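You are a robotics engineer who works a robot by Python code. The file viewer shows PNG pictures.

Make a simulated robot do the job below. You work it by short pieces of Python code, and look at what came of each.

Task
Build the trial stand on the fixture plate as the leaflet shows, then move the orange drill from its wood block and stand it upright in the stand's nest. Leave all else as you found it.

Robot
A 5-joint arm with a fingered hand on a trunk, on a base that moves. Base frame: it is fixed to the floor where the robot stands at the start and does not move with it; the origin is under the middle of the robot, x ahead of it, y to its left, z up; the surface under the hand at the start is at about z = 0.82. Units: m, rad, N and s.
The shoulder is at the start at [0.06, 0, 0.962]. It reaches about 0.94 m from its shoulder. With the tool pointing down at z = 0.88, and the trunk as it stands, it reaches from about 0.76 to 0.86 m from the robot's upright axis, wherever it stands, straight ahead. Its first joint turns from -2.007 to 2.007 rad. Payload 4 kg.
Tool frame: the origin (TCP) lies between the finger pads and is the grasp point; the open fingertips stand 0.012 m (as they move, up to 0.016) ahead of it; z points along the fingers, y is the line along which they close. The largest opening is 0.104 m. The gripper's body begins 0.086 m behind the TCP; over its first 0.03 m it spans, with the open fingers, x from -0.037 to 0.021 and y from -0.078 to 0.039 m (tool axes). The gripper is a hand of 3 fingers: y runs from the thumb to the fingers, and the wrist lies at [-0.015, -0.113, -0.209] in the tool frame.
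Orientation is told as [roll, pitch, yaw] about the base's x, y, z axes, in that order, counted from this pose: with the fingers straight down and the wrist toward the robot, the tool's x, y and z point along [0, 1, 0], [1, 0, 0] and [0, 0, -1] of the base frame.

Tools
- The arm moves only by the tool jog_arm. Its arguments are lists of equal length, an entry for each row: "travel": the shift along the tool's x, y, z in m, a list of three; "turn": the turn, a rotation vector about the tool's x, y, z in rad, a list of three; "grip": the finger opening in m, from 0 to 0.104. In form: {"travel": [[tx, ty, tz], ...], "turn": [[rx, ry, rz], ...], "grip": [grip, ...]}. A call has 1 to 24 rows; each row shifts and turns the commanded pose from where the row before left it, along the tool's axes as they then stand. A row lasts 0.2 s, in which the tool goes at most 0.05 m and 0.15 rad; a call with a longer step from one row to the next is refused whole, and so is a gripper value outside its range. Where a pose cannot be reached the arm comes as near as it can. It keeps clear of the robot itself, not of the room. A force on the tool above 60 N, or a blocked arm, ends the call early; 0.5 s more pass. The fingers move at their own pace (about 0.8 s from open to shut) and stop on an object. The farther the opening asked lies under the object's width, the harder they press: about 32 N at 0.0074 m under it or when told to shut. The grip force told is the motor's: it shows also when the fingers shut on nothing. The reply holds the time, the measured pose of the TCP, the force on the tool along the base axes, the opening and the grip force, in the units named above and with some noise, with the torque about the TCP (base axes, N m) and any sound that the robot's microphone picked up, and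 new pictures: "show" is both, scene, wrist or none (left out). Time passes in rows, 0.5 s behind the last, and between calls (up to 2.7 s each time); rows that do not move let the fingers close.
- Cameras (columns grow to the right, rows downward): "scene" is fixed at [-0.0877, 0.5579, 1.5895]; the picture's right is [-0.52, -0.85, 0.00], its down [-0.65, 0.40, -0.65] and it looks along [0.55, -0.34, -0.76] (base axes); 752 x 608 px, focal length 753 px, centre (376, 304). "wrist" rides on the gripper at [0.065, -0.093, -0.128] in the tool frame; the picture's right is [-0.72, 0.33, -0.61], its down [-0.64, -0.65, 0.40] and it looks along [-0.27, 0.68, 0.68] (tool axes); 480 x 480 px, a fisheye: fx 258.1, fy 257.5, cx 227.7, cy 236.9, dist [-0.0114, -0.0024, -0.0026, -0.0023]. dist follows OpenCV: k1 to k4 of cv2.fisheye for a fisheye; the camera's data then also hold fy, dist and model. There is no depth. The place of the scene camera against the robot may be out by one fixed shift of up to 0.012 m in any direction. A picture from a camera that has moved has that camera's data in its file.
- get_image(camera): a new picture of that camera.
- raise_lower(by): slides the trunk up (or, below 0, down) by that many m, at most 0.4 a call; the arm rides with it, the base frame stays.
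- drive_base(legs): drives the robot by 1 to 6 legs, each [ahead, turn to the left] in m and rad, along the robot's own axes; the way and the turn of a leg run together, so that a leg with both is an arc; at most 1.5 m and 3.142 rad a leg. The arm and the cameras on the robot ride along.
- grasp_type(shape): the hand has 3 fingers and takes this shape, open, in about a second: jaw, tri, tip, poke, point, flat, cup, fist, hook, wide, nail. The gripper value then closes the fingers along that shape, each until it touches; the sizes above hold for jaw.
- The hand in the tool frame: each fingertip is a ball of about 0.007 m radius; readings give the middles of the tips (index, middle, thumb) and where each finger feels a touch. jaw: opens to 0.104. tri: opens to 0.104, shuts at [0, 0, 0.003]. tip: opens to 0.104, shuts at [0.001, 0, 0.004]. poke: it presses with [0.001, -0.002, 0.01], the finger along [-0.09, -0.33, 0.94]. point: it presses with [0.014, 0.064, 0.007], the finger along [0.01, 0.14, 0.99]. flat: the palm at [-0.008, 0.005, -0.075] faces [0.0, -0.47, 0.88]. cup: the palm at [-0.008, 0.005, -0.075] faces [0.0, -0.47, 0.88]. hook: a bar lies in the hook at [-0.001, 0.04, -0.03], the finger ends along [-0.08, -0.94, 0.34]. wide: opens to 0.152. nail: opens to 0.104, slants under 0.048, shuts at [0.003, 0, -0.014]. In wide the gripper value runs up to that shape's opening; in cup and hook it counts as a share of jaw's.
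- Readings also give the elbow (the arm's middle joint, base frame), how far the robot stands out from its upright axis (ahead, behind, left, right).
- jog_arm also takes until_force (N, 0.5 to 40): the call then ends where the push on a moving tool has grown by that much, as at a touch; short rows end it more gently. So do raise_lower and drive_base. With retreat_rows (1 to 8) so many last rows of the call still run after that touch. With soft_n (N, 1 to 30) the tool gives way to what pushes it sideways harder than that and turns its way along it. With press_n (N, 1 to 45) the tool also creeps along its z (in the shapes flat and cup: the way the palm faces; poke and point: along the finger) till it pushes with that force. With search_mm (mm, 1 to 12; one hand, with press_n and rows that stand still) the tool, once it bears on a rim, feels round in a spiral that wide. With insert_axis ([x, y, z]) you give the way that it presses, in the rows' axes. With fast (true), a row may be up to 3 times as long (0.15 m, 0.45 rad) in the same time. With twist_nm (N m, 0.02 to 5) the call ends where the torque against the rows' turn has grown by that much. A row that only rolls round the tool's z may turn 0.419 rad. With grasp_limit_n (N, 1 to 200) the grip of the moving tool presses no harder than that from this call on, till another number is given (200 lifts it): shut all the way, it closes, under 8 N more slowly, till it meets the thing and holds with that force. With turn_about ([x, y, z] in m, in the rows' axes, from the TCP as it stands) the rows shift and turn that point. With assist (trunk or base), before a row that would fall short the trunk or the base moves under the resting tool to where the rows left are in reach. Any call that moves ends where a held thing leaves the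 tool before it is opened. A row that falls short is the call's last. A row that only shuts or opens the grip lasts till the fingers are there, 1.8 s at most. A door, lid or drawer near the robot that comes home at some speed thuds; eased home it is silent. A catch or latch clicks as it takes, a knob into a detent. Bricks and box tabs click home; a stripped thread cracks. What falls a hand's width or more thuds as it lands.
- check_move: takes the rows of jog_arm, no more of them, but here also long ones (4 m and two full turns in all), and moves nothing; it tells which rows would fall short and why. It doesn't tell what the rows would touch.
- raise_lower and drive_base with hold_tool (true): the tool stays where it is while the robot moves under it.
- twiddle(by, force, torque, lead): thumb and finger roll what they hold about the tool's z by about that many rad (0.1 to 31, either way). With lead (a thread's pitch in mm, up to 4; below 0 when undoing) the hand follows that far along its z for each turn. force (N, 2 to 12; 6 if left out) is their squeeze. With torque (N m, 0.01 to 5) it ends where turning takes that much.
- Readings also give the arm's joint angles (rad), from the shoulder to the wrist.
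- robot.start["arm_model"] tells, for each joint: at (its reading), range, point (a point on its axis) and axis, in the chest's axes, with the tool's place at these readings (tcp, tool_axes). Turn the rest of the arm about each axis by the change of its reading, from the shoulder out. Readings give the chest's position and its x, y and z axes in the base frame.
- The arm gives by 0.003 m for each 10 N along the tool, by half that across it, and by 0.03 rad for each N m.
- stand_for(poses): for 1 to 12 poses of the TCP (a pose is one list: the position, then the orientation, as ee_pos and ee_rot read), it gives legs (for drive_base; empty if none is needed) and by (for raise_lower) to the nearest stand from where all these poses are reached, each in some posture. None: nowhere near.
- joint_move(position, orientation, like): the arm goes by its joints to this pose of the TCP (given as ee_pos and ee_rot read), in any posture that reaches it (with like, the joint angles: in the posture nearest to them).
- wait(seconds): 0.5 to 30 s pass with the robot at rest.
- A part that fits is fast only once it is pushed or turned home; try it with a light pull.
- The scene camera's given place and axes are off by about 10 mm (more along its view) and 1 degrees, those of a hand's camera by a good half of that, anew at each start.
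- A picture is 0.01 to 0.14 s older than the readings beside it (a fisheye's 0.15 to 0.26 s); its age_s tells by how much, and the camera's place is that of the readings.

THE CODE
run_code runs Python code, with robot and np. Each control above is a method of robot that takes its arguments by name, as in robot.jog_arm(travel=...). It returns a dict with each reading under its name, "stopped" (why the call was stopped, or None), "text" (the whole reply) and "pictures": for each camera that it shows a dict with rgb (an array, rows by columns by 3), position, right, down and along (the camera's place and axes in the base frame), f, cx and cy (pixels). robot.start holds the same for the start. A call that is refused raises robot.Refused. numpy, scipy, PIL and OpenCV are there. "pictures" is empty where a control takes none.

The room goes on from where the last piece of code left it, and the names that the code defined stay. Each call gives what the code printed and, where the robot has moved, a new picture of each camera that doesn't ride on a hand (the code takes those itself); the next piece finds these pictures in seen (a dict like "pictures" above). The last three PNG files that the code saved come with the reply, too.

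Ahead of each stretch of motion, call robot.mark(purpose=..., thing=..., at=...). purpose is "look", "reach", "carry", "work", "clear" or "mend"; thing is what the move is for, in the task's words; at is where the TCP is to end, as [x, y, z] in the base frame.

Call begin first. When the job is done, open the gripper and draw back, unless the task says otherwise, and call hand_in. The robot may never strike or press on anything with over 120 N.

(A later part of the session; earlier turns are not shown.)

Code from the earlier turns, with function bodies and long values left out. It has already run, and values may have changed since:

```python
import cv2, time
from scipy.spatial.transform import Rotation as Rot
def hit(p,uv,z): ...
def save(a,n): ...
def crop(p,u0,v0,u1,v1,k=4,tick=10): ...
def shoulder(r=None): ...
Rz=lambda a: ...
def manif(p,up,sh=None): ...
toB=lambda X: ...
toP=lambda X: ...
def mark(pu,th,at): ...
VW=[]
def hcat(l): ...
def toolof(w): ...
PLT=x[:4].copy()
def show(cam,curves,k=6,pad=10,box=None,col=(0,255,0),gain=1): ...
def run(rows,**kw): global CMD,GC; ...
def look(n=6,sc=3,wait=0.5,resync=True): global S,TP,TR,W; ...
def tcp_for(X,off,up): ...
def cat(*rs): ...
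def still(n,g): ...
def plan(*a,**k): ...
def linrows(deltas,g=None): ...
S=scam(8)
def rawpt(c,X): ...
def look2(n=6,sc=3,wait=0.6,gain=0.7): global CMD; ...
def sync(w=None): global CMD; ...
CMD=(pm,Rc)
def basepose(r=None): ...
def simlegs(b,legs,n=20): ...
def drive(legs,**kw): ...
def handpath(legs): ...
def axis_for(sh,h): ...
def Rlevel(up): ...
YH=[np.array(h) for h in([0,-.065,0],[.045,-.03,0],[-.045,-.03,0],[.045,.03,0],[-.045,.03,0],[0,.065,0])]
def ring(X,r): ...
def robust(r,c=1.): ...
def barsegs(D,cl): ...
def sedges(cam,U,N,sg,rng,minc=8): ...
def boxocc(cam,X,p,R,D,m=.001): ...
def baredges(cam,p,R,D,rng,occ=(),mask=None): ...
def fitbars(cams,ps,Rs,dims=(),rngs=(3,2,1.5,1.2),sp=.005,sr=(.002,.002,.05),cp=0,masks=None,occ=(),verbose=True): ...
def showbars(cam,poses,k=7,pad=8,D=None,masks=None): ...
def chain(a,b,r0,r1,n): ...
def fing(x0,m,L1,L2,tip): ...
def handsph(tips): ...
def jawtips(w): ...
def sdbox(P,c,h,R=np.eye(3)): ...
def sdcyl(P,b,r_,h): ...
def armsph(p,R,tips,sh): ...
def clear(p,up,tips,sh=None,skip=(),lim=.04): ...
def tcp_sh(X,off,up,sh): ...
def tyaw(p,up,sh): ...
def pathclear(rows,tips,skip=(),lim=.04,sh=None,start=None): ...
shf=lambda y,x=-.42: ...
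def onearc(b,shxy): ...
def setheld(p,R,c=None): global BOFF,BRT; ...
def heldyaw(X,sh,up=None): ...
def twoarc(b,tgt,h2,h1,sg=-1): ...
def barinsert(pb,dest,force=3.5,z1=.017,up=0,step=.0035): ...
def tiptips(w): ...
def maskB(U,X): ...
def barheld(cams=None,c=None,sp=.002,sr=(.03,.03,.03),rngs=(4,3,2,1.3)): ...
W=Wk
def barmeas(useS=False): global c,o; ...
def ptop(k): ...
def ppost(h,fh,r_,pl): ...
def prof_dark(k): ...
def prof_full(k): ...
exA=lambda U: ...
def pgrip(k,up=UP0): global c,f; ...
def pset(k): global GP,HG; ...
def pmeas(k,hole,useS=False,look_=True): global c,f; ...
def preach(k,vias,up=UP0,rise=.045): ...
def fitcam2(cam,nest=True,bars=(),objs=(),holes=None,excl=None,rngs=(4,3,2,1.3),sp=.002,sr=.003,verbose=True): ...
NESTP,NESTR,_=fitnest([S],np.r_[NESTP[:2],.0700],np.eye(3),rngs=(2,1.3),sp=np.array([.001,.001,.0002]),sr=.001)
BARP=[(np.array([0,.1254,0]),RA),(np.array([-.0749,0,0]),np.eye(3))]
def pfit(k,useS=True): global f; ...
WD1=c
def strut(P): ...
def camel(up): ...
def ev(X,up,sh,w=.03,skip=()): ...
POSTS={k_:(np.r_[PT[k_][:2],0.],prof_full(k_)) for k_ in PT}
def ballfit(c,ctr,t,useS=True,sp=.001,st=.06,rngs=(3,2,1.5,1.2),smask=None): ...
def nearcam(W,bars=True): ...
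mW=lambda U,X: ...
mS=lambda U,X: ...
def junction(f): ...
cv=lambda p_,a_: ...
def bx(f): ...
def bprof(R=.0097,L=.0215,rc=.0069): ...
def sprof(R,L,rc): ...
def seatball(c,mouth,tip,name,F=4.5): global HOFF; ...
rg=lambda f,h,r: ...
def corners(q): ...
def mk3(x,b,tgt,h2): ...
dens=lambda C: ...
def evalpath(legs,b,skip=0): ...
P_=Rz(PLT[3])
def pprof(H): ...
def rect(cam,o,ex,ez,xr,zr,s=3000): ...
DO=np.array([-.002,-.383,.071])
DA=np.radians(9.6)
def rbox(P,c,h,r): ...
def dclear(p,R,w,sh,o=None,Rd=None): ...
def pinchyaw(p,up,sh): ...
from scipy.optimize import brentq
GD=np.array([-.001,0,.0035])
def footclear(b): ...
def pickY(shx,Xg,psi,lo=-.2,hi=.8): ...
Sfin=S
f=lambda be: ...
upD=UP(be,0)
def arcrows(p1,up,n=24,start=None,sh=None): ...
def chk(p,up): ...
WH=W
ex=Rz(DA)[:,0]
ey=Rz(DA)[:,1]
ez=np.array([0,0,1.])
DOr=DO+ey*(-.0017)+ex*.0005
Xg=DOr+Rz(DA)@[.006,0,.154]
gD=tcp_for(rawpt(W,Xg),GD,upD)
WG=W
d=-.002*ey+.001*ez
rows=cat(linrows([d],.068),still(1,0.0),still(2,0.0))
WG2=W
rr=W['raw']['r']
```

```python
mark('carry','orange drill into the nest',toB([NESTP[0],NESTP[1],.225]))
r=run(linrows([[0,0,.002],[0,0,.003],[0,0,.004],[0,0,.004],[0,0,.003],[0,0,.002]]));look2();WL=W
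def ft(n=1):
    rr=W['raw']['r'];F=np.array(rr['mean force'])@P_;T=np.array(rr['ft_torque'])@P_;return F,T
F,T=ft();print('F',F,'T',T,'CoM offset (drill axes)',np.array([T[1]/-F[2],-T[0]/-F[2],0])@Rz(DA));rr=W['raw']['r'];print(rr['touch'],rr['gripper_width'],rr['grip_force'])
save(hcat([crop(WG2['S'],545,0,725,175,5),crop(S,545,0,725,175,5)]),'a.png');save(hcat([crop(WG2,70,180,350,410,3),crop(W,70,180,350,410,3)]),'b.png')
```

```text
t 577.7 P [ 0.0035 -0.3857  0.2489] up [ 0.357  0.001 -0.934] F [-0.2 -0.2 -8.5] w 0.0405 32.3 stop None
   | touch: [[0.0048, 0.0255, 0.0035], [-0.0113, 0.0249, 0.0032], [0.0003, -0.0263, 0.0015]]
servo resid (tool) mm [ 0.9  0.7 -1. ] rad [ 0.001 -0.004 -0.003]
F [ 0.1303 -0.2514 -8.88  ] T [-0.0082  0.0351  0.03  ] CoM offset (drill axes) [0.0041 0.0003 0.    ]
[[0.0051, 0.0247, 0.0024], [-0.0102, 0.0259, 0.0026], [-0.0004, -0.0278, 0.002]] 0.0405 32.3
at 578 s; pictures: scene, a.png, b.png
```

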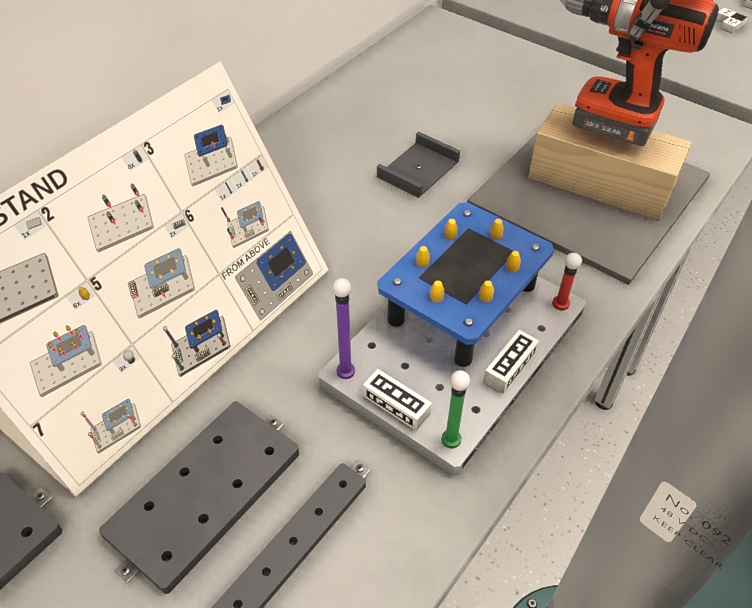

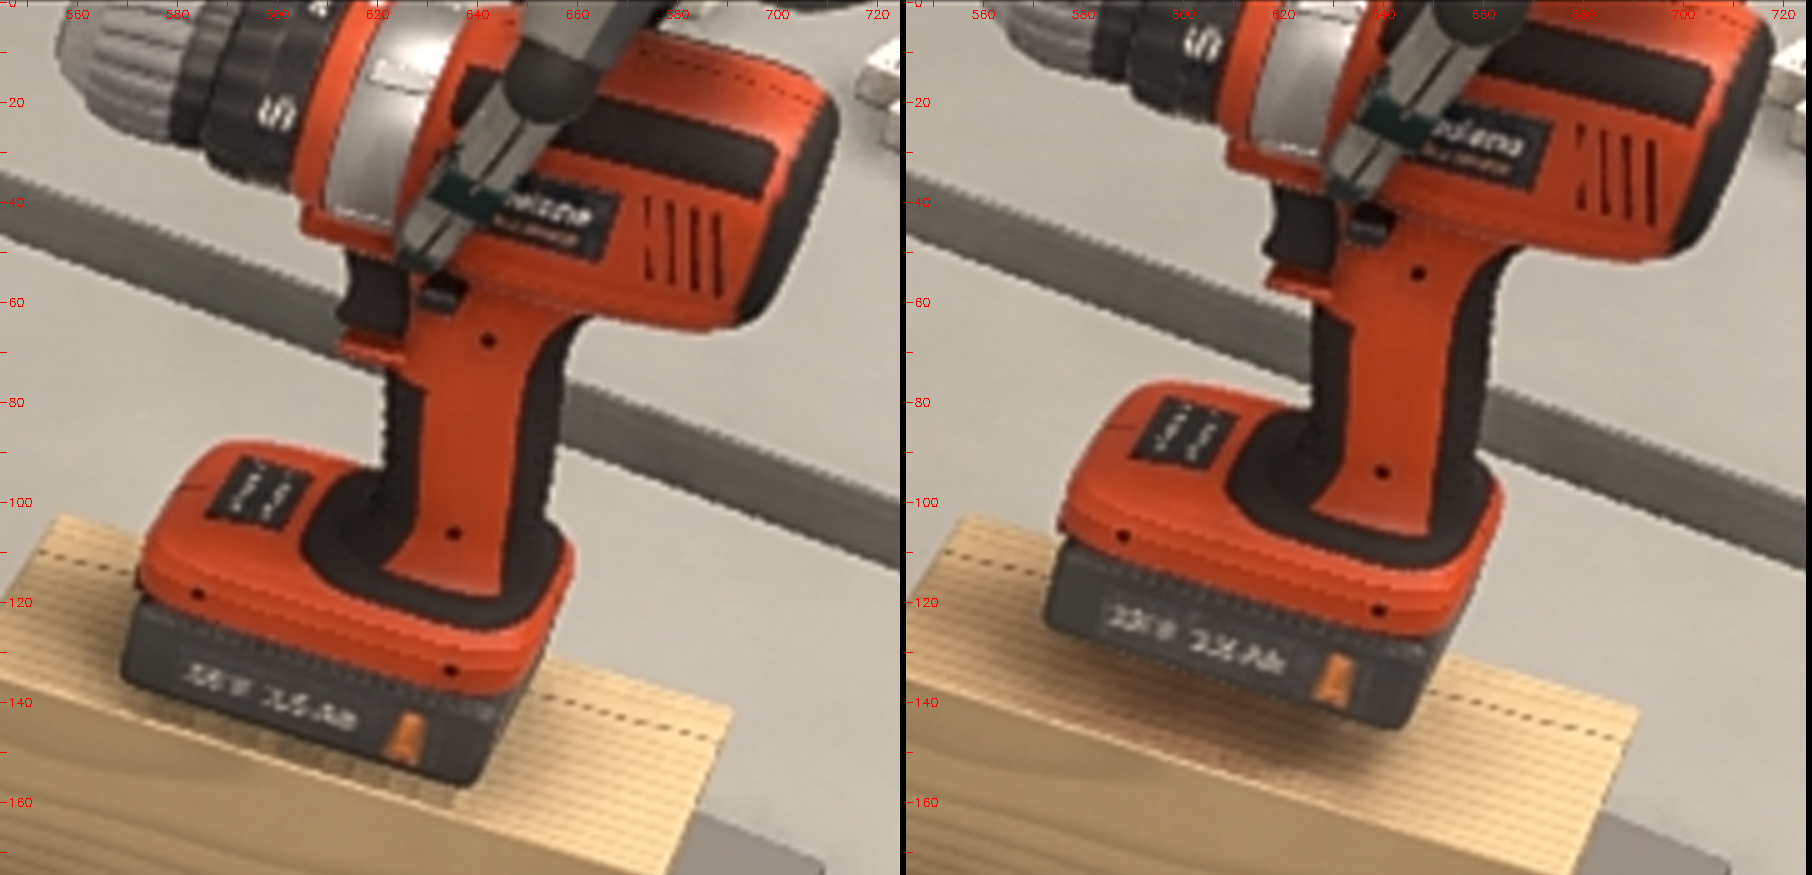

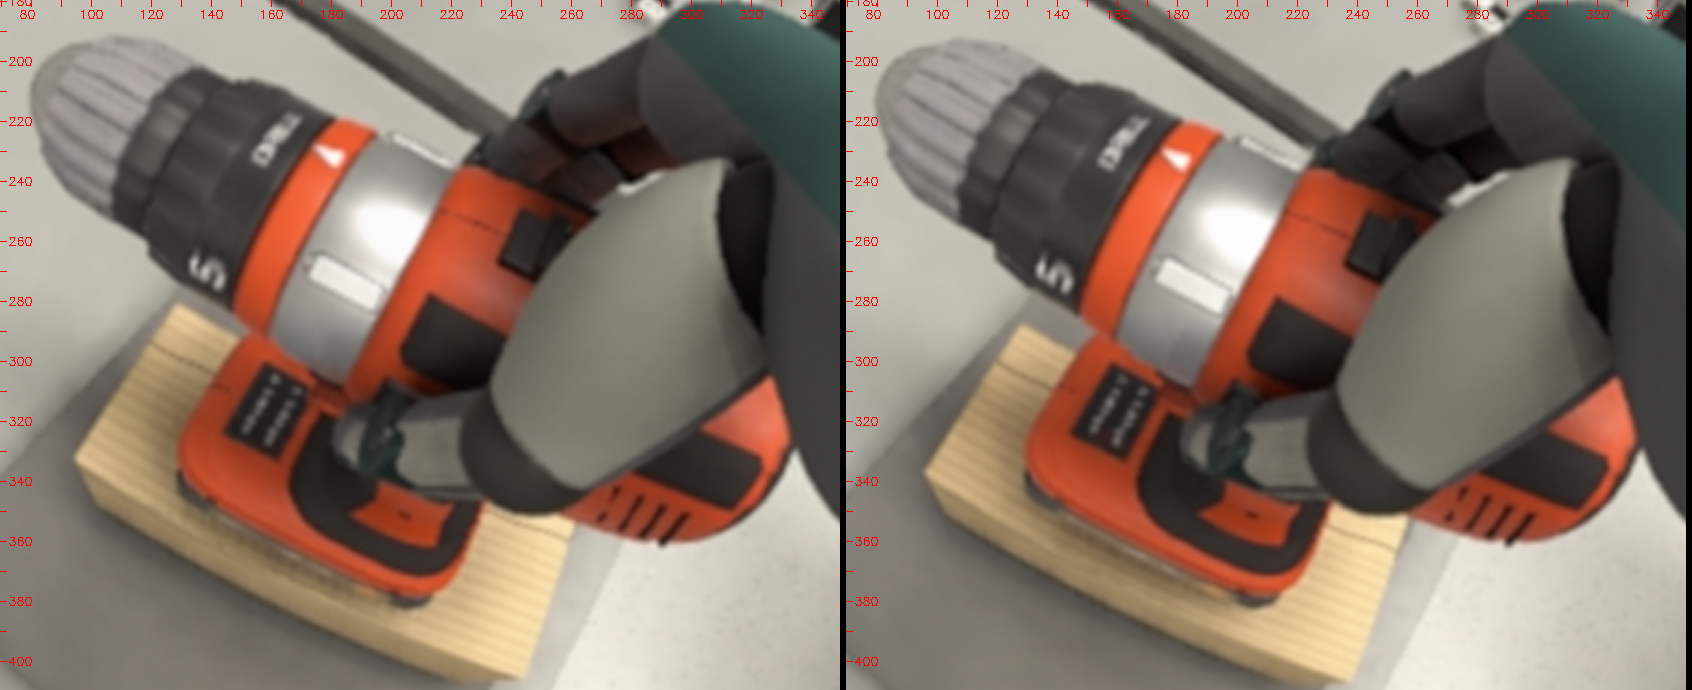

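```python
c=WG2;Rd0=Rz(DA-np.radians(.1));Od0=DOr-.0005*ey
BAT=np.array([.005,0,.004])            # middle of the battery's underside, drill frame
RdT=c['TR'].T@Rd0;OdT=c['TR'].T@(Od0-c['TP']);batT=OdT+RdT@BAT;upH=RdT[:,2];print(batT,upH,RdT[:,0])
def drillyaw(p,up,sh):
    x=Rz(PLT[3]).T@manif(p,up,sh)@RdT[:,0];return np.arctan2(x[1],x[0])
NC=np.array([NESTP[0],NESTP[1],.0715]);NY=np.pi/2+np.arctan2(NESTR[1,0],NESTR[0,0])
def yawerr(shp):
    sh=toB([*shp,.336]);return drillyaw(tcp_sh(NC,batT,upH,sh),upH,sh)-NY
shx=-.462;yN=brentq(lambda y:yawerr((shx,y)),-.8,.1);hN=np.radians(-66);tgtN=axis_for((shx,yN),hN);print(yN,tgtN)
b=basepose()
for hm in(-94,-97,-100,-103):
    lg=twoarc(b,tgtN,hN,np.radians(hm));print(hm,np.round(lg,3).tolist(),evalpath(lg,b)[0])
print('rod stands',np.ravel(hit(WH,(197,130),-.021)),np.ravel(hit(WH,(260,103),-.021)),'cube',np.ravel(hit(WH,(248,170),0)))
sh=shoulder();d=(CMD[0]-sh)[:2];print(np.linalg.norm(d));handpath(twoarc(b,tgtN,hN,np.radians(-100)))
```

```text
[-0.0541  0.0004  0.1437] [ 0.3566  0.0004 -0.9342] [0.9342 0.0025 0.3566]
-0.31620244599158676 [-0.4864 -0.2614]
-94 [[0.454, 0.04], [0.104, 0.489]] {'leg': np.float64(0.19868549134024724), 'cart': np.float64(0.8056641239498135), 'top': np.float64(0.03994806815123808)}
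-97 [[0.4, -0.012], [0.16, 0.541]] {'leg': np.float64(0.19868549134024724), 'cart': np.float64(0.8056641239498135), 'top': np.float64(0.03994806815123808)}
-100 [[0.345, -0.064], [0.217, 0.593]] {'leg': np.float64(0.19868549134024724), 'cart': np.float64(0.8056641239498135), 'top': np.float64(0.03994806815123808)}
-103 [[0.29, -0.117], [0.273, 0.646]] {'leg': np.float64(0.19868549134024724), 'cart': np.float64(0.8056641239498135), 'top': np.float64(0.03994806815123808)}
rod stands [ 0.4189 -1.0989 -0.021 ] [ 0.4215 -1.7708 -0.021 ] cube [ 0.1477 -1.0037  0.    ]
0.7786451299569299
[-0.464  0.292] -96.0 tcp [ 0.004 -0.385]
[-0.477  0.178] -98.0 tcp [-0.024 -0.509]
[-0.494  0.064] -99.0 tcp [-0.055 -0.633]
[-0.512 -0.049] -100.0 tcp [-0.089 -0.755]
[-0.518 -0.121] -89.0 tcp [ 0.036 -0.73 ]
[-0.509 -0.193] -77.0 tcp [ 0.153 -0.681]
[-0.486 -0.261] -66.0 tcp [ 0.259 -0.61 ]
at 578 s; pictures: none, as the robot has not moved
```

```python
r=run(plan([CMD[0]+[0,0,.035]],ups=upH,v=.06,acc=.2));assert not r['stopped']
lg=twoarc(basepose(),tgtN,hN,np.radians(-97));r=drive(lg[:1]);assert not r['stopped']
b=basepose();t2=hN-b[2]
def shafter(d):
    q=simlegs(b,[[d,t2]],30)[-1];return q[:2]+.06*np.array([np.cos(q[2]),np.sin(q[2])])
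d2=brentq(lambda d:yawerr(shafter(d)),0.0,.35);print(d2,t2,shafter(d2),evalpath([[d2,t2]],b)[0])
r=drive([[d2,t2]]);look();print('yaw error',np.degrees(yawerr(toP(shoulder())[:2])),ft(),W['raw']['r']['touch'])
save(hcat([crop(WL,70,180,350,410,3),crop(W,70,180,350,410,3)]),'b.png')
```

```text
t 580.2 P [ 0.004  -0.383   0.2824] up [ 0.358  0.001 -0.934] F [ 0.  -0.8 -8.7] w 0.0405 31.7 stop None
   | touch: [[0.0053, 0.0245, 0.0032], [-0.0105, 0.0253, 0.0038], [0.0004, -0.0265, 0.0016]]
t 583.2 P [-0.0463 -0.7953  0.2821] up [ 0.357 -0.    -0.934] F [-0.1 -0.7 -9.2] w 0.0402 32.0 stop None
   | touch: [[0.0051, 0.0253, 0.003], [-0.0105, 0.0249, 0.0035], [-0.0004, -0.0271, 0.0018]]
base [-0.5104 -0.1162] -96.7 shoulder [-0.5173 -0.1758  0.3345]
0.14948104213602573 0.5355464816393785 [-0.4637 -0.317 ] {'leg': np.float64(0.23719681426072844), 'cart': np.float64(1.1958897901088552), 'top': np.float64(0.04624425551345634)}
t 585.6 P [ 0.2567 -0.6128  0.2826] up [ 0.356 -0.001 -0.934] F [-0.5 -0.6 -8.9] w 0.0399 31.8 stop None
   | touch: [[0.0046, 0.024, 0.0035], [-0.0106, 0.0254, 0.0025], [0.0, -0.0268, 0.001]]
base [-0.4867 -0.2639] -65.9 shoulder [-0.4623 -0.3187  0.3347]
yaw error 0.21819341627098804 (array([ 0.1548, -0.1859, -8.84  ]), array([-0.0246,  0.0199,  0.03  ])) [[0.005, 0.0248, 0.0026], [-0.0109, 0.0258, 0.0021], [-0.0006, -0.0278, 0.0021]]
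at 586 s; pictures: scene, b.png
```

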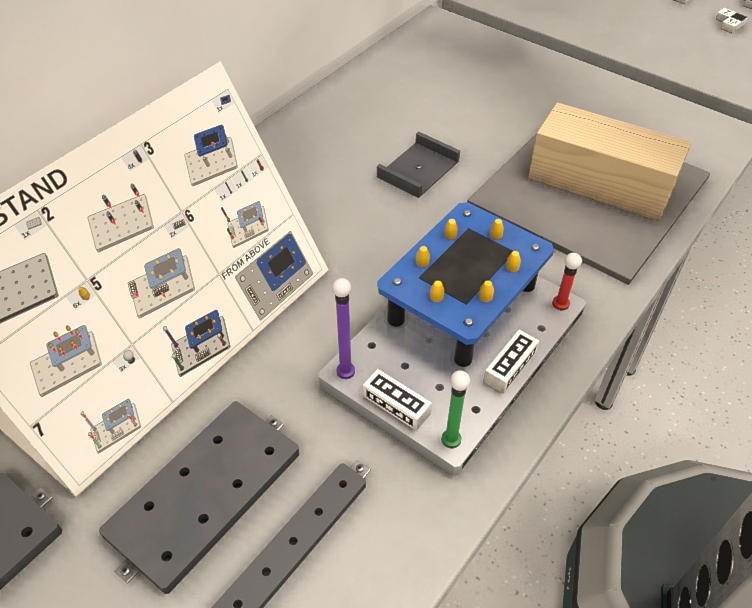

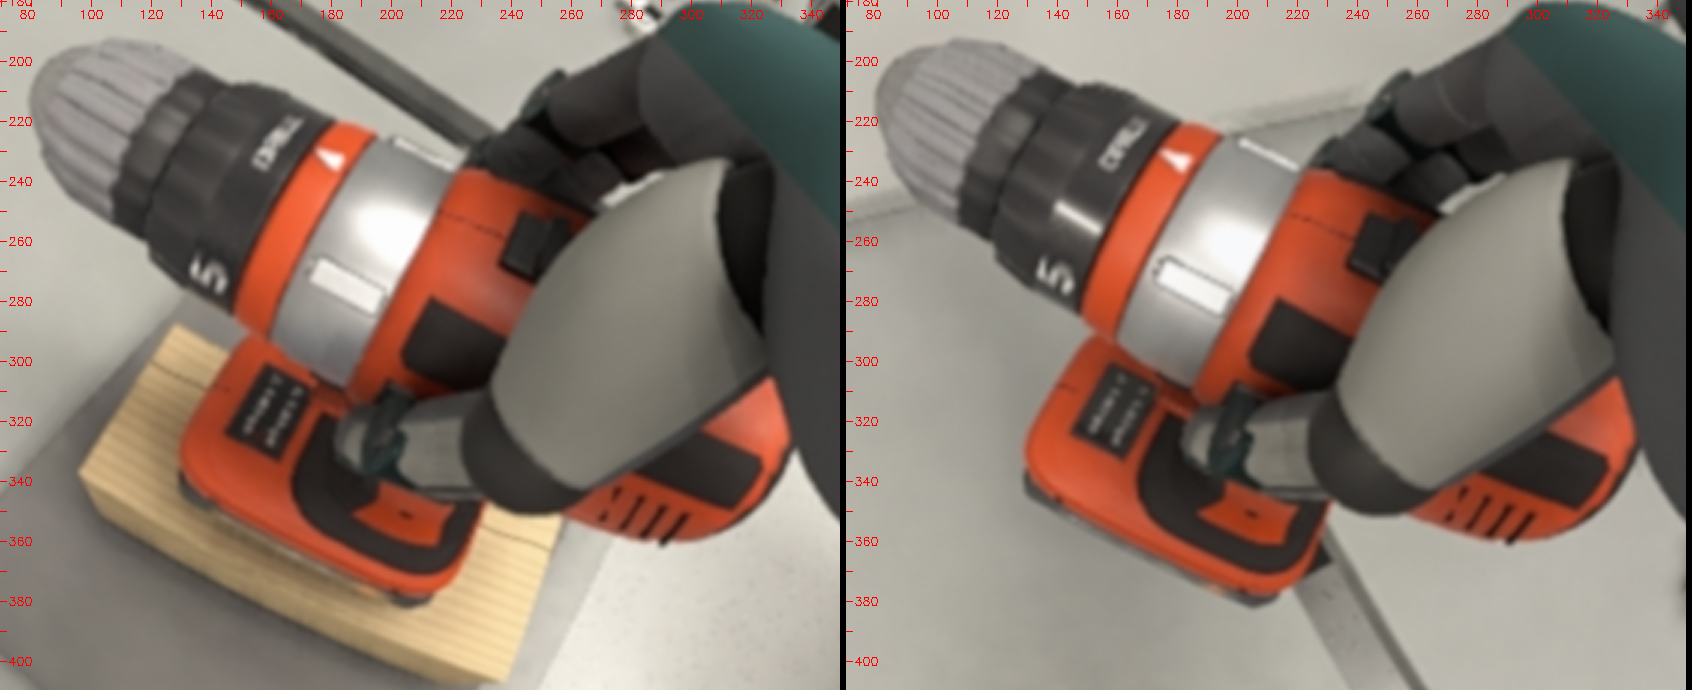

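```python
gN=tcp_for(NC,batT,upH);hov=gN+[0,0,.03];z0=CMD[0][2]
mid=toB([.13,-.30,0]);mid[2]=z0
rows=plan([mid,np.r_[hov[:2],z0],hov],ups=upH,vs=[.18,.16,.05],acc=.2,blend=[.15,.02,0])
t=robot.check_move(**{k:v[:24] for k,v in rows.items()})['text'].split('\n')[0];print(len(rows['grip']),t,pathclear(rows,jawtips(.045),skip=('drill',)),chk(gN,upH))
assert 'every row' in t
mark('carry','orange drill into the nest',gN);r=run(rows);look2();WN=W
save(cv2.resize(W['rgb'],None,fx=2,fy=2,interpolation=cv2.INTER_CUBIC),'w.png');save(crop(S,370,150,570,350,6),'a.png');print(ft())
```

```text
23 every row is in reach {} every row is in reach
t 591.3 P [ 0.0254 -0.0483  0.2559] up [ 0.357  0.006 -0.934] F [ 0.6  0.5 -8.7] w 0.0394 31.9 stop None
   | touch: [[0.0043, 0.0253, 0.0028], [-0.0126, 0.0251, 0.0034], [0.0, -0.027, 0.0015]]
servo resid (tool) mm [ 1.9  0.7 -0.8] rad [-0.005 -0.001 -0.004]
(array([-0.1869, -0.2718, -8.84  ]), array([0.  , 0.  , 0.02]))
at 592 s; pictures: scene, w.png, a.png
```

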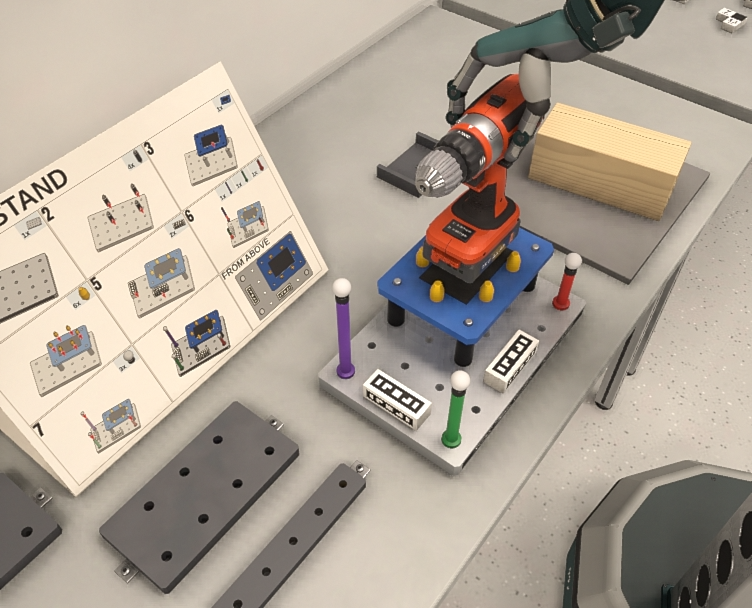

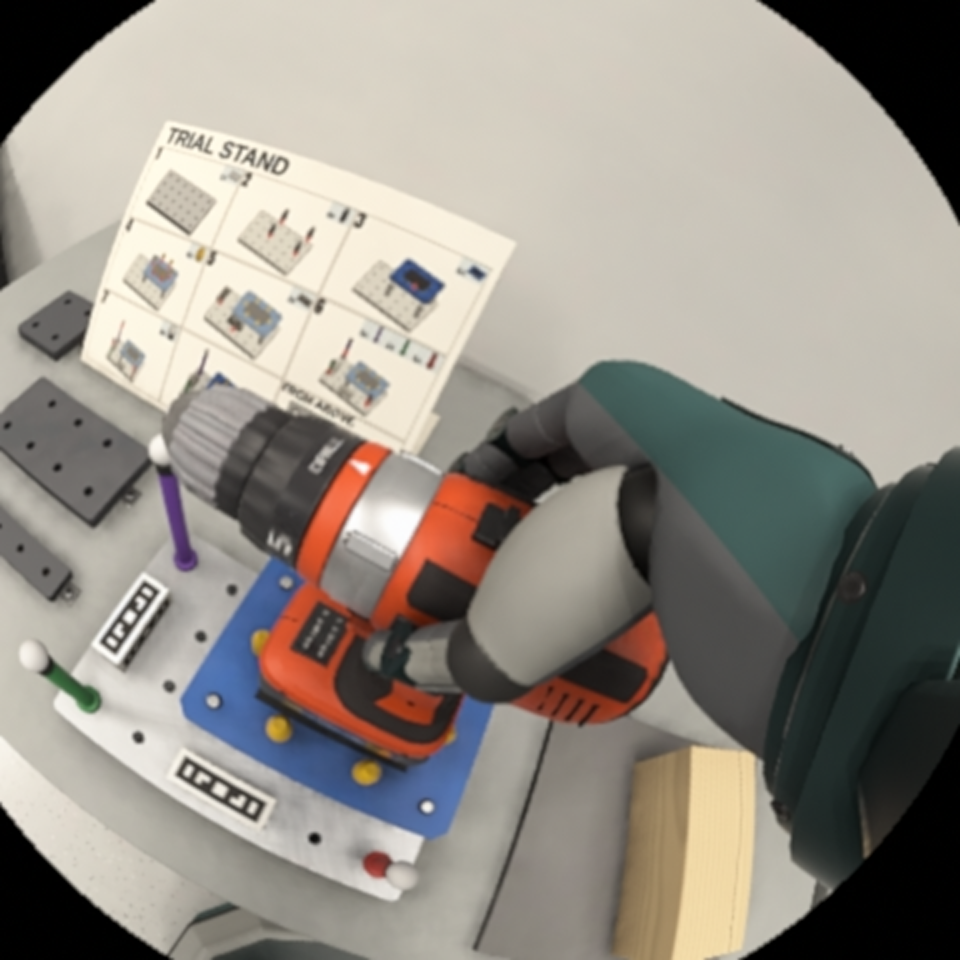

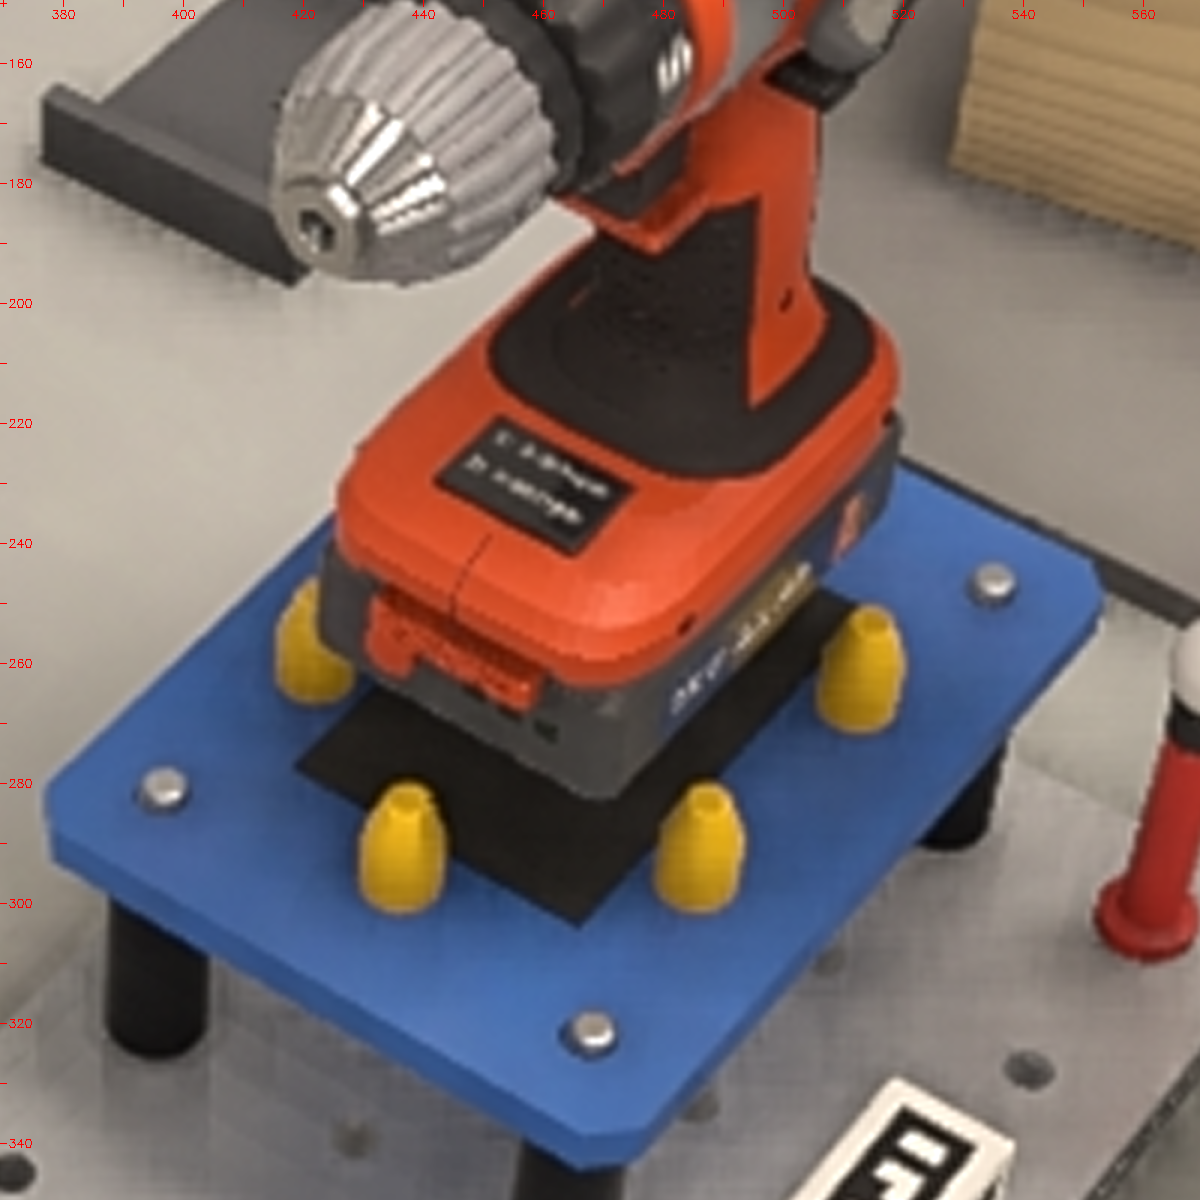

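```python
poly=np.array([(76,215),(95,188),(135,196),(200,222),(345,290),(340,370),(240,365),(222,388),(195,388),(124,352),(124,325),(140,280),(105,255)],np.float32)
exD=lambda U:np.array([cv2.pointPolygonTest(poly,(float(u[0]),float(u[1])),True)<-2 for u in U],bool) if len(U) else np.zeros(0,bool)
def rrect(hx,hy,r,z,cx=.005,n=6):
    Q=[]
    for sx,sy,a0 in((1,1,0),(-1,1,90),(-1,-1,180),(1,-1,270)):
        for a in np.radians(np.linspace(a0,a0+90,n)):Q.append([cx+sx*(hx-r)+r*np.cos(a),sy*(hy-r)+r*np.sin(a),z])
    return np.array(Q+[Q[0]])
def drillnow(W):
    c=fitcam2(W,True,BARP,[POSTS['green'],POSTS['purple']],excl=exD);Rd=c['TR']@RdT;Od=c['TP']+c['TR']@OdT
    print('TP',c['TP'],'battery',Od+Rd@BAT,'- nest',Od+Rd@BAT-NC,'yaw',np.degrees(np.arctan2(Rd[1,0],Rd[0,0])-NY).round(2),'tilt',Rd[:2,2].round(4));return c,Od,Rd
c,Od,Rd=drillnow(W)
pins=[np.array([*h[:2],0])@NESTR.T+NESTP for h in YH];print(np.round(np.array(pins)-NESTP,4))
cu=[rrect(.0525,.035,.009,.004)@Rd.T+Od,rrect(.0525,.035,.009,.032)@Rd.T+Od]+[ring(q+[0,0,.023],.0035) for q in pins]
save(show(S,cu,9,box=(405,195,535,310),gain=1.3),'a.png');save(show(c,cu,8,box=(115,280,245,400),gain=1.3),'b.png')
save(show(WG['S'],[rrect(.0525,.035,.009,z)@Rz(DA).T+DO for z in(.004,.032)],9,box=(555,80,670,165),gain=1.3),'c.png')
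```

```text
camfit d [-0.0013 -0.0014  0.0009] rot [0.0006 0.0017 0.0005] n [152, 92, 65, 78, 100] 0 med 0.24 sd [0.0005 0.0005 0.0005]
TP [ 0.0242 -0.0498  0.2566] battery [ 0.0252 -0.049   0.1031] - nest [-0.0006  0.0009  0.0316] yaw 0.38 tilt [-0.0039 -0.0006]
[[-0.0002 -0.065   0.    ]
 [ 0.0449 -0.0301 -0.0001]
 [-0.0451 -0.0299  0.0001]
 [ 0.0451  0.0299 -0.0001]
 [-0.0449  0.0301  0.0001]
 [ 0.0002  0.065  -0.    ]]
at 592 s; pictures: a.png, b.png, c.png
```

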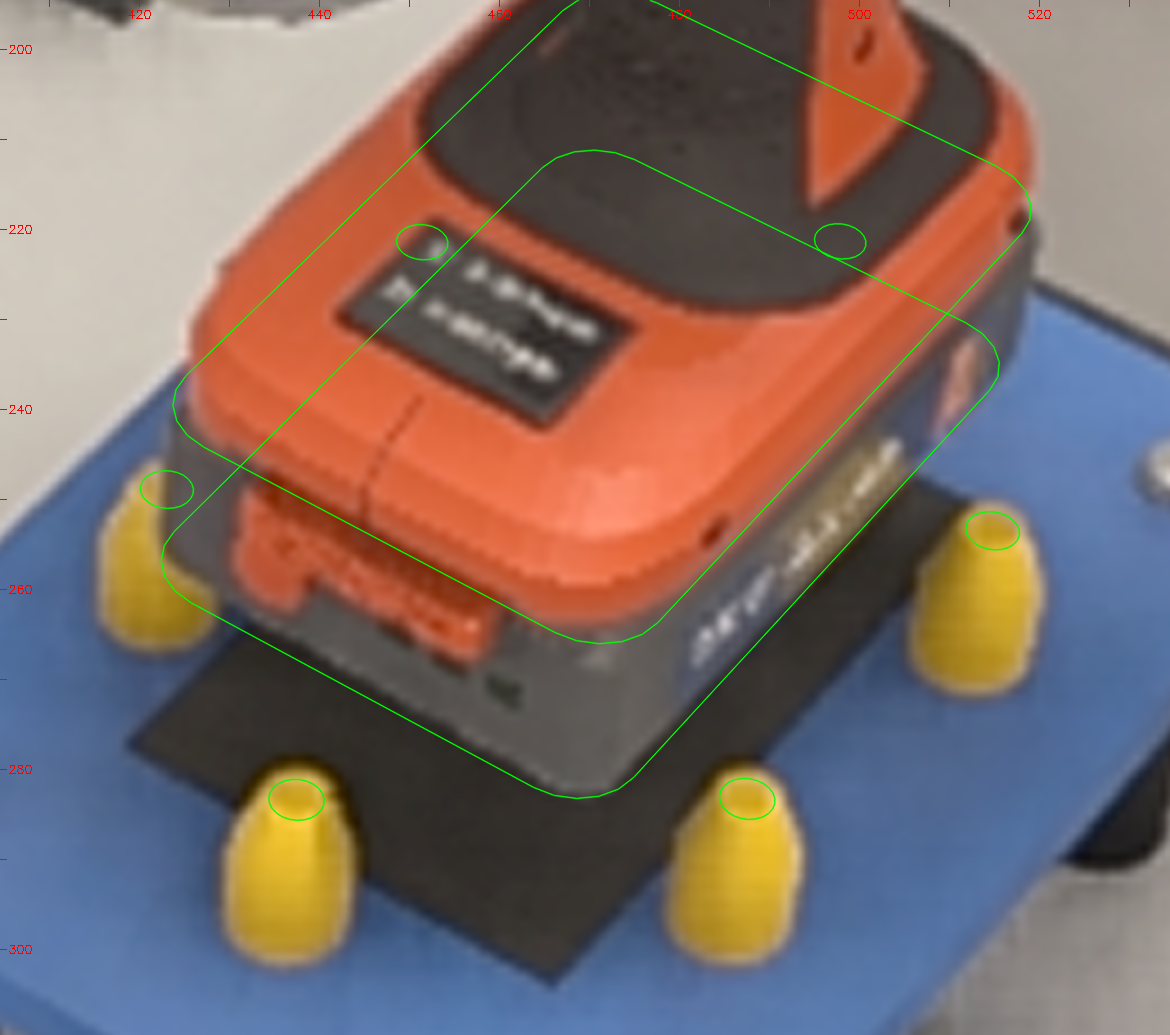

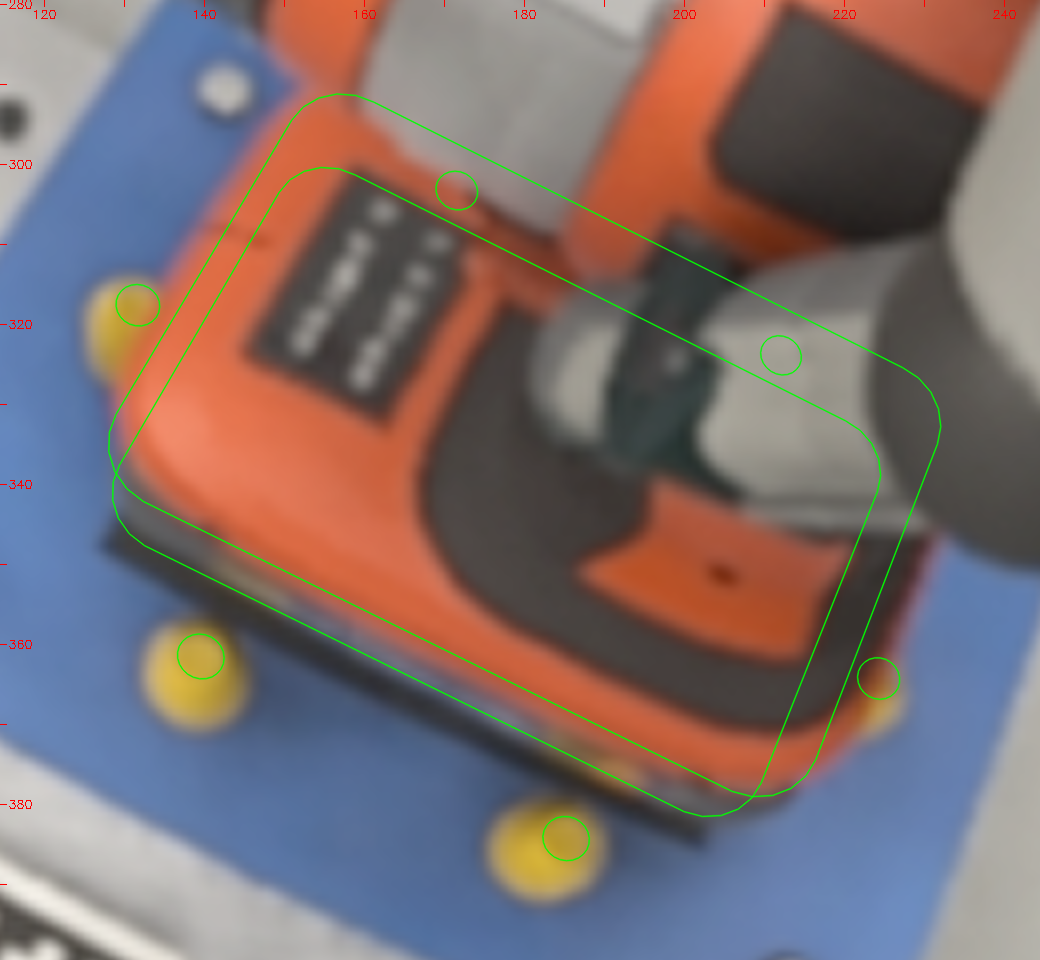

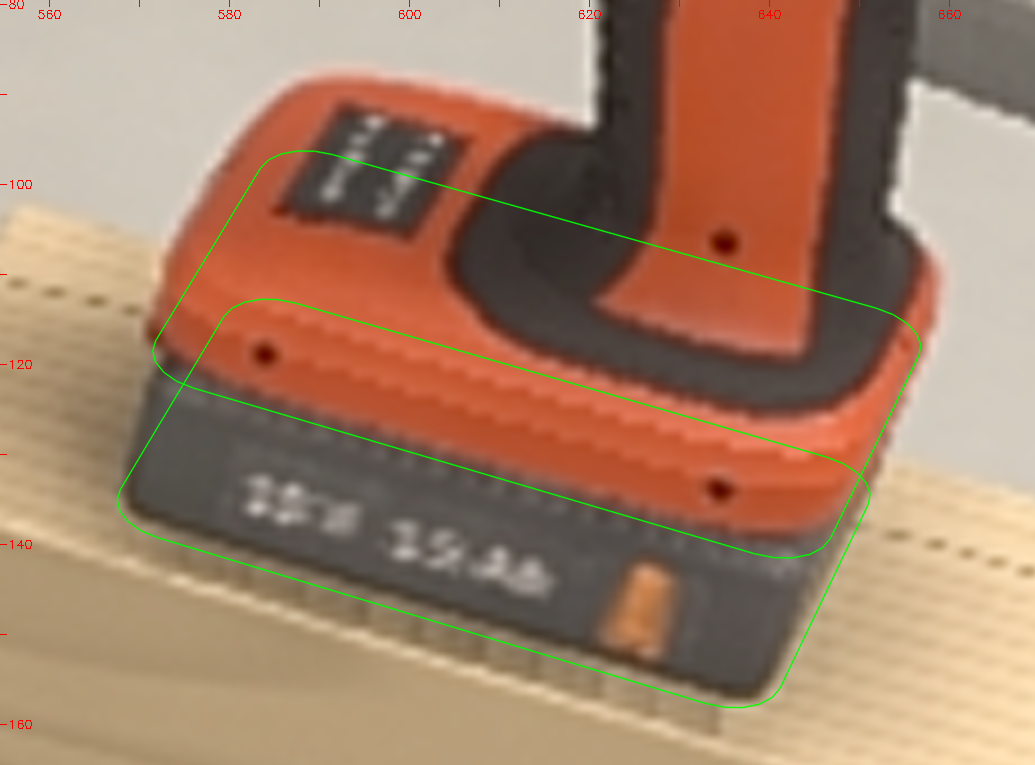

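```python
mark('carry','orange drill into the nest',gN)
r=run(linrows([[.0005,0,-.003]]+[[0,0,-.005]]*4+[[0,0,-.003]]*6),until_force=7.5);look2();print(ft())
c,Od,Rd=drillnow(W)
cu=[rrect(.0525,.035,.009,.004)@Rd.T+Od]
save(hcat([crop(S,400,190,545,320,7),crop(c,110,275,250,405,7)]),'a.png')
```

```text
t 594.3 P [ 0.0256 -0.0492  0.2275] up [ 0.356 -0.    -0.935] F [-0.5 -0.4 -5.5] w 0.0391 32.2 stop stopped in row 9: the force on the tool changed by as much as was asked; the commanded pose now lies on the row's line, as far along as the tool got
   | touch: [[0.0049, 0.0252, 0.0024], [-0.0122, 0.0254, 0.0034], [-0.0011, -0.0269, 0.0017]]
   | stopped in row 9: the force on the tool changed by as much as was asked; the commanded pose now lies on the row's line, as far along as the tool got
servo resid (tool) mm [ 1.7  0.5 -0.8] rad [ 0.001 -0.    -0.001]
(array([ 0.0246, -0.8204, -7.41  ]), array([-0.0305,  0.0327,  0.    ]))
camfit d [-0.0003 -0.0012  0.001 ] rot [-0.0003  0.0007  0.001 ] n [143, 92, 62, 81, 90] 0 med 0.27 sd [0.0004 0.0004 0.0004]
TP [ 0.0255 -0.0501  0.2286] battery [ 0.0257 -0.0495  0.0751] - nest [-0.      0.0004  0.0036] yaw 0.37 tilt [0.0011 0.001 ]
at 595 s; pictures: scene
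```

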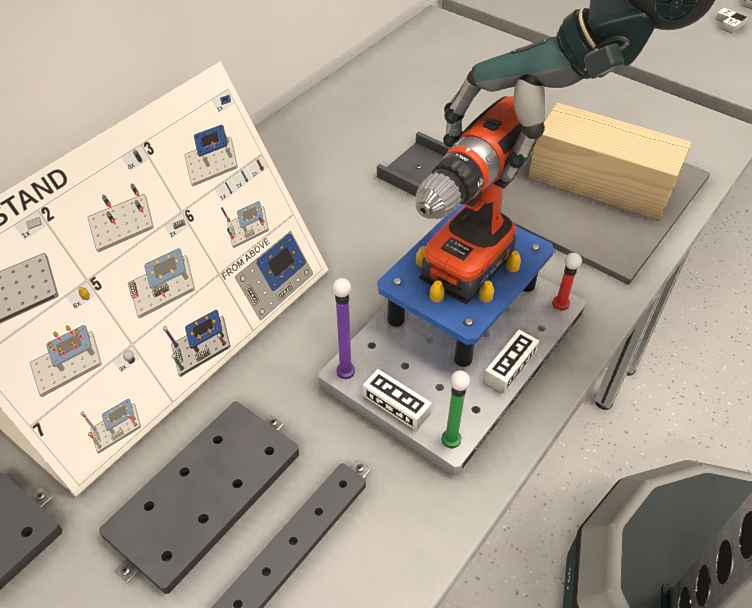

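```python
r=run(linrows([[0,0,-.0015]]*3),until_force=12);look2();print(ft())
c,Od,Rd=drillnow(W)
save(crop(S,400,190,545,320,8),'a.png');save(crop(c,110,275,250,405,7),'b.png')
```

```text
t 595.8 P [ 0.0261 -0.0503  0.227 ] up [ 0.358  0.003 -0.934] F [ 1.1 -1.1  1.5] w 0.0391 32.4 stop None
   | touch: [[0.0048, 0.0256, 0.0035], [-0.0116, 0.0256, 0.0028], [-0.0015, -0.027, 0.0017]]
servo resid (tool) mm [ 1.2  0.4 -5. ] rad [-0.001  0.001 -0.002]
(array([ 2.2223, -0.5948,  2.13  ]), array([0.0175, 0.0468, 0.05  ]))
camfit d [-0.0005  0.0007  0.0011] rot [0.0004 0.0007 0.002 ] n [144, 92, 59, 80, 88] 0 med 0.26 sd [0.0004 0.0004 0.0004]
TP [ 0.0252 -0.05    0.228 ] battery [ 0.0259 -0.0491  0.0745] - nest [0.0001 0.0007 0.003 ] yaw 0.42 tilt [-0.0014 -0.0007]
at 596 s; pictures: scene, a.png, b.png
```

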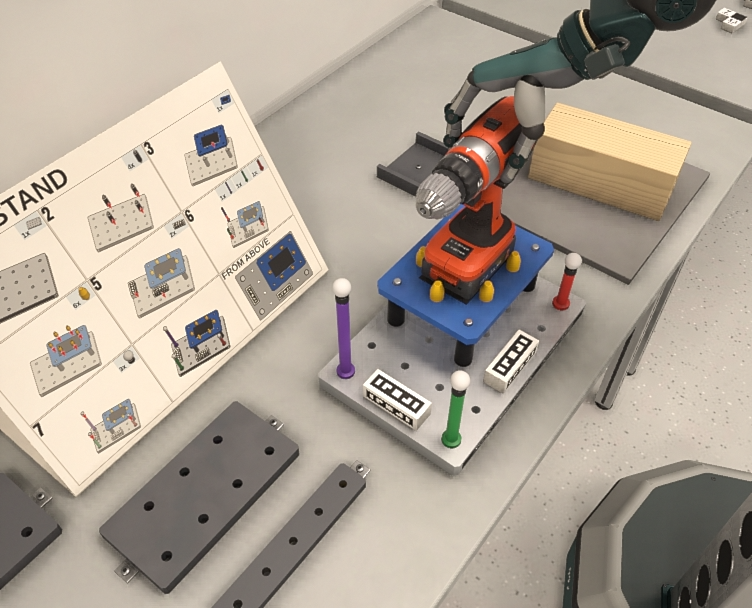

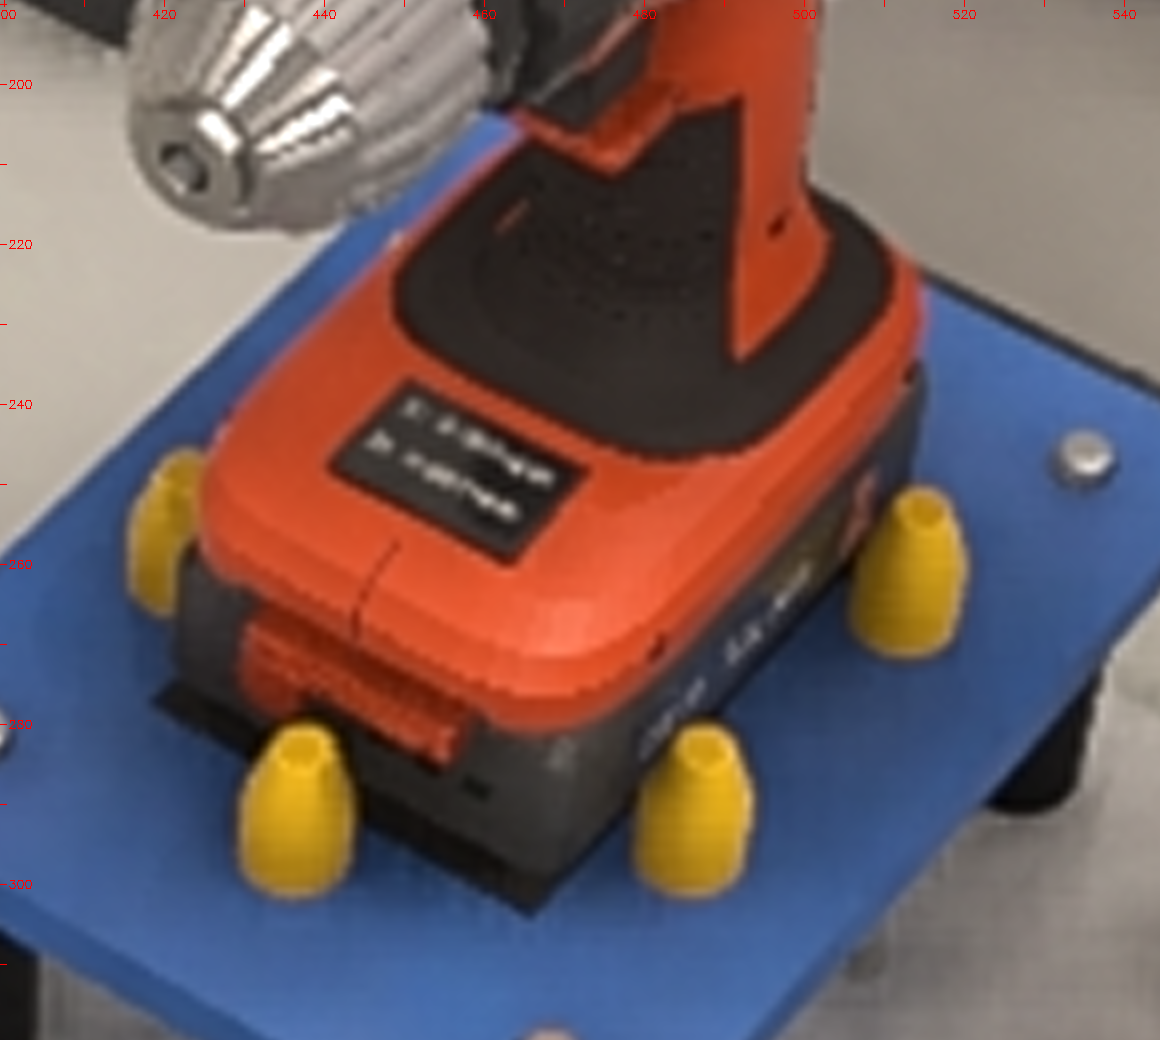

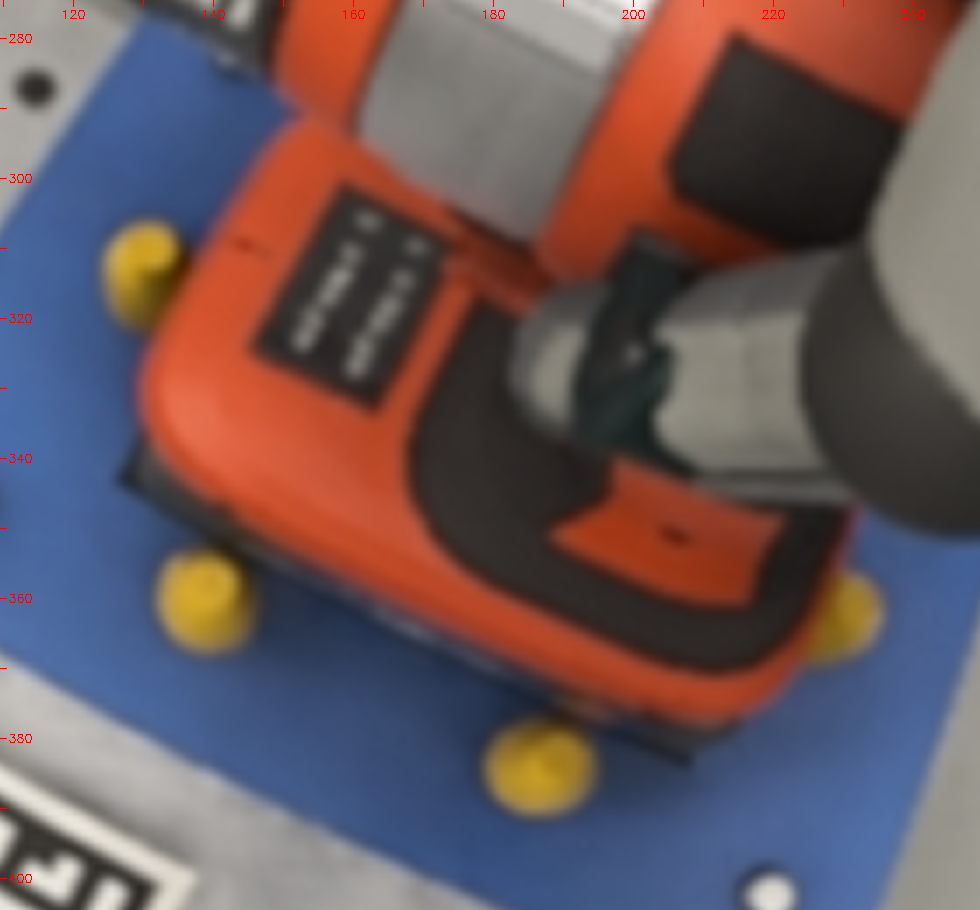

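```python
sync();p=CMD[0];u0=CMD[1].T@[0,0,1]
end=toB([-.15,-.16,.37]);mark('clear','orange drill in the nest',end)
r=run(still(1,.088));assert r['gripper_width']>.08
rows=plan([p+[0,0,.10],end],ups=u0,vs=[.12,.18],acc=.35,blend=[.03,0])
Rd_=Rd;pp_,RR=CMD;mn={}
for a_,b_ in zip(rows['travel'],rows['turn']):
    pp_=pp_+RR@a_;RR=RR@Rot.from_rotvec(b_).as_matrix()
    for k,v in dclear(pp_,RR,.088,shoulder(),o=Od,Rd=Rd_).items():mn[k]=min(mn.get(k,999),v[0])
t=robot.check_move(**rows)['text'].split('\n')[0];print(mn,t)
if 'every row' not in t:
    end=toB([-.07,-.17,.37]);mark('clear','orange drill in the nest',end);rows=plan([p+[0,0,.10],end],ups=u0,vs=[.12,.18],acc=.35,blend=[.03,0]);t=robot.check_move(**rows)['text'].split('\n')[0];print(t)
if 'every row' in t and min(mn.values())>5:
    run(rows);look(wait=2);save(cv2.resize(W['rgb'],None,fx=2,fy=2,interpolation=cv2.INTER_CUBIC),'w.png');save(crop(S,300,80,620,490,3),'a.png')
```

```text
t 599.1 P [ 0.0257 -0.0508  0.2271] up [ 0.357  0.005 -0.934] F [-0.1  0.9  0.9] w 0.0864 0.1 stop None
   | mean force: [0.4, -0.35, -1.27]
{'housing': 15, 'chuck': 43, 'slider': 26, 'button': 23, 'trigger': 44, 'handle': 34, 'foot': 93} would fall short: row 10, 11, 12 (row 10: joint 2 at its end (1 is at the shoulder); short by 0.027 m and 0.017 rad; the last pose is in reach with the trunk moved by -0.4 m; with assist the robot looks for a place from which the rows are in reach)
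every row is in reach
t 601.6 P [-0.0693 -0.1702  0.3718] up [ 0.354 -0.    -0.935] F [-0.3 -0.1  1.3] w 0.0864 0.3 stop None
at 604 s; pictures: scene, w.png, a.png
```

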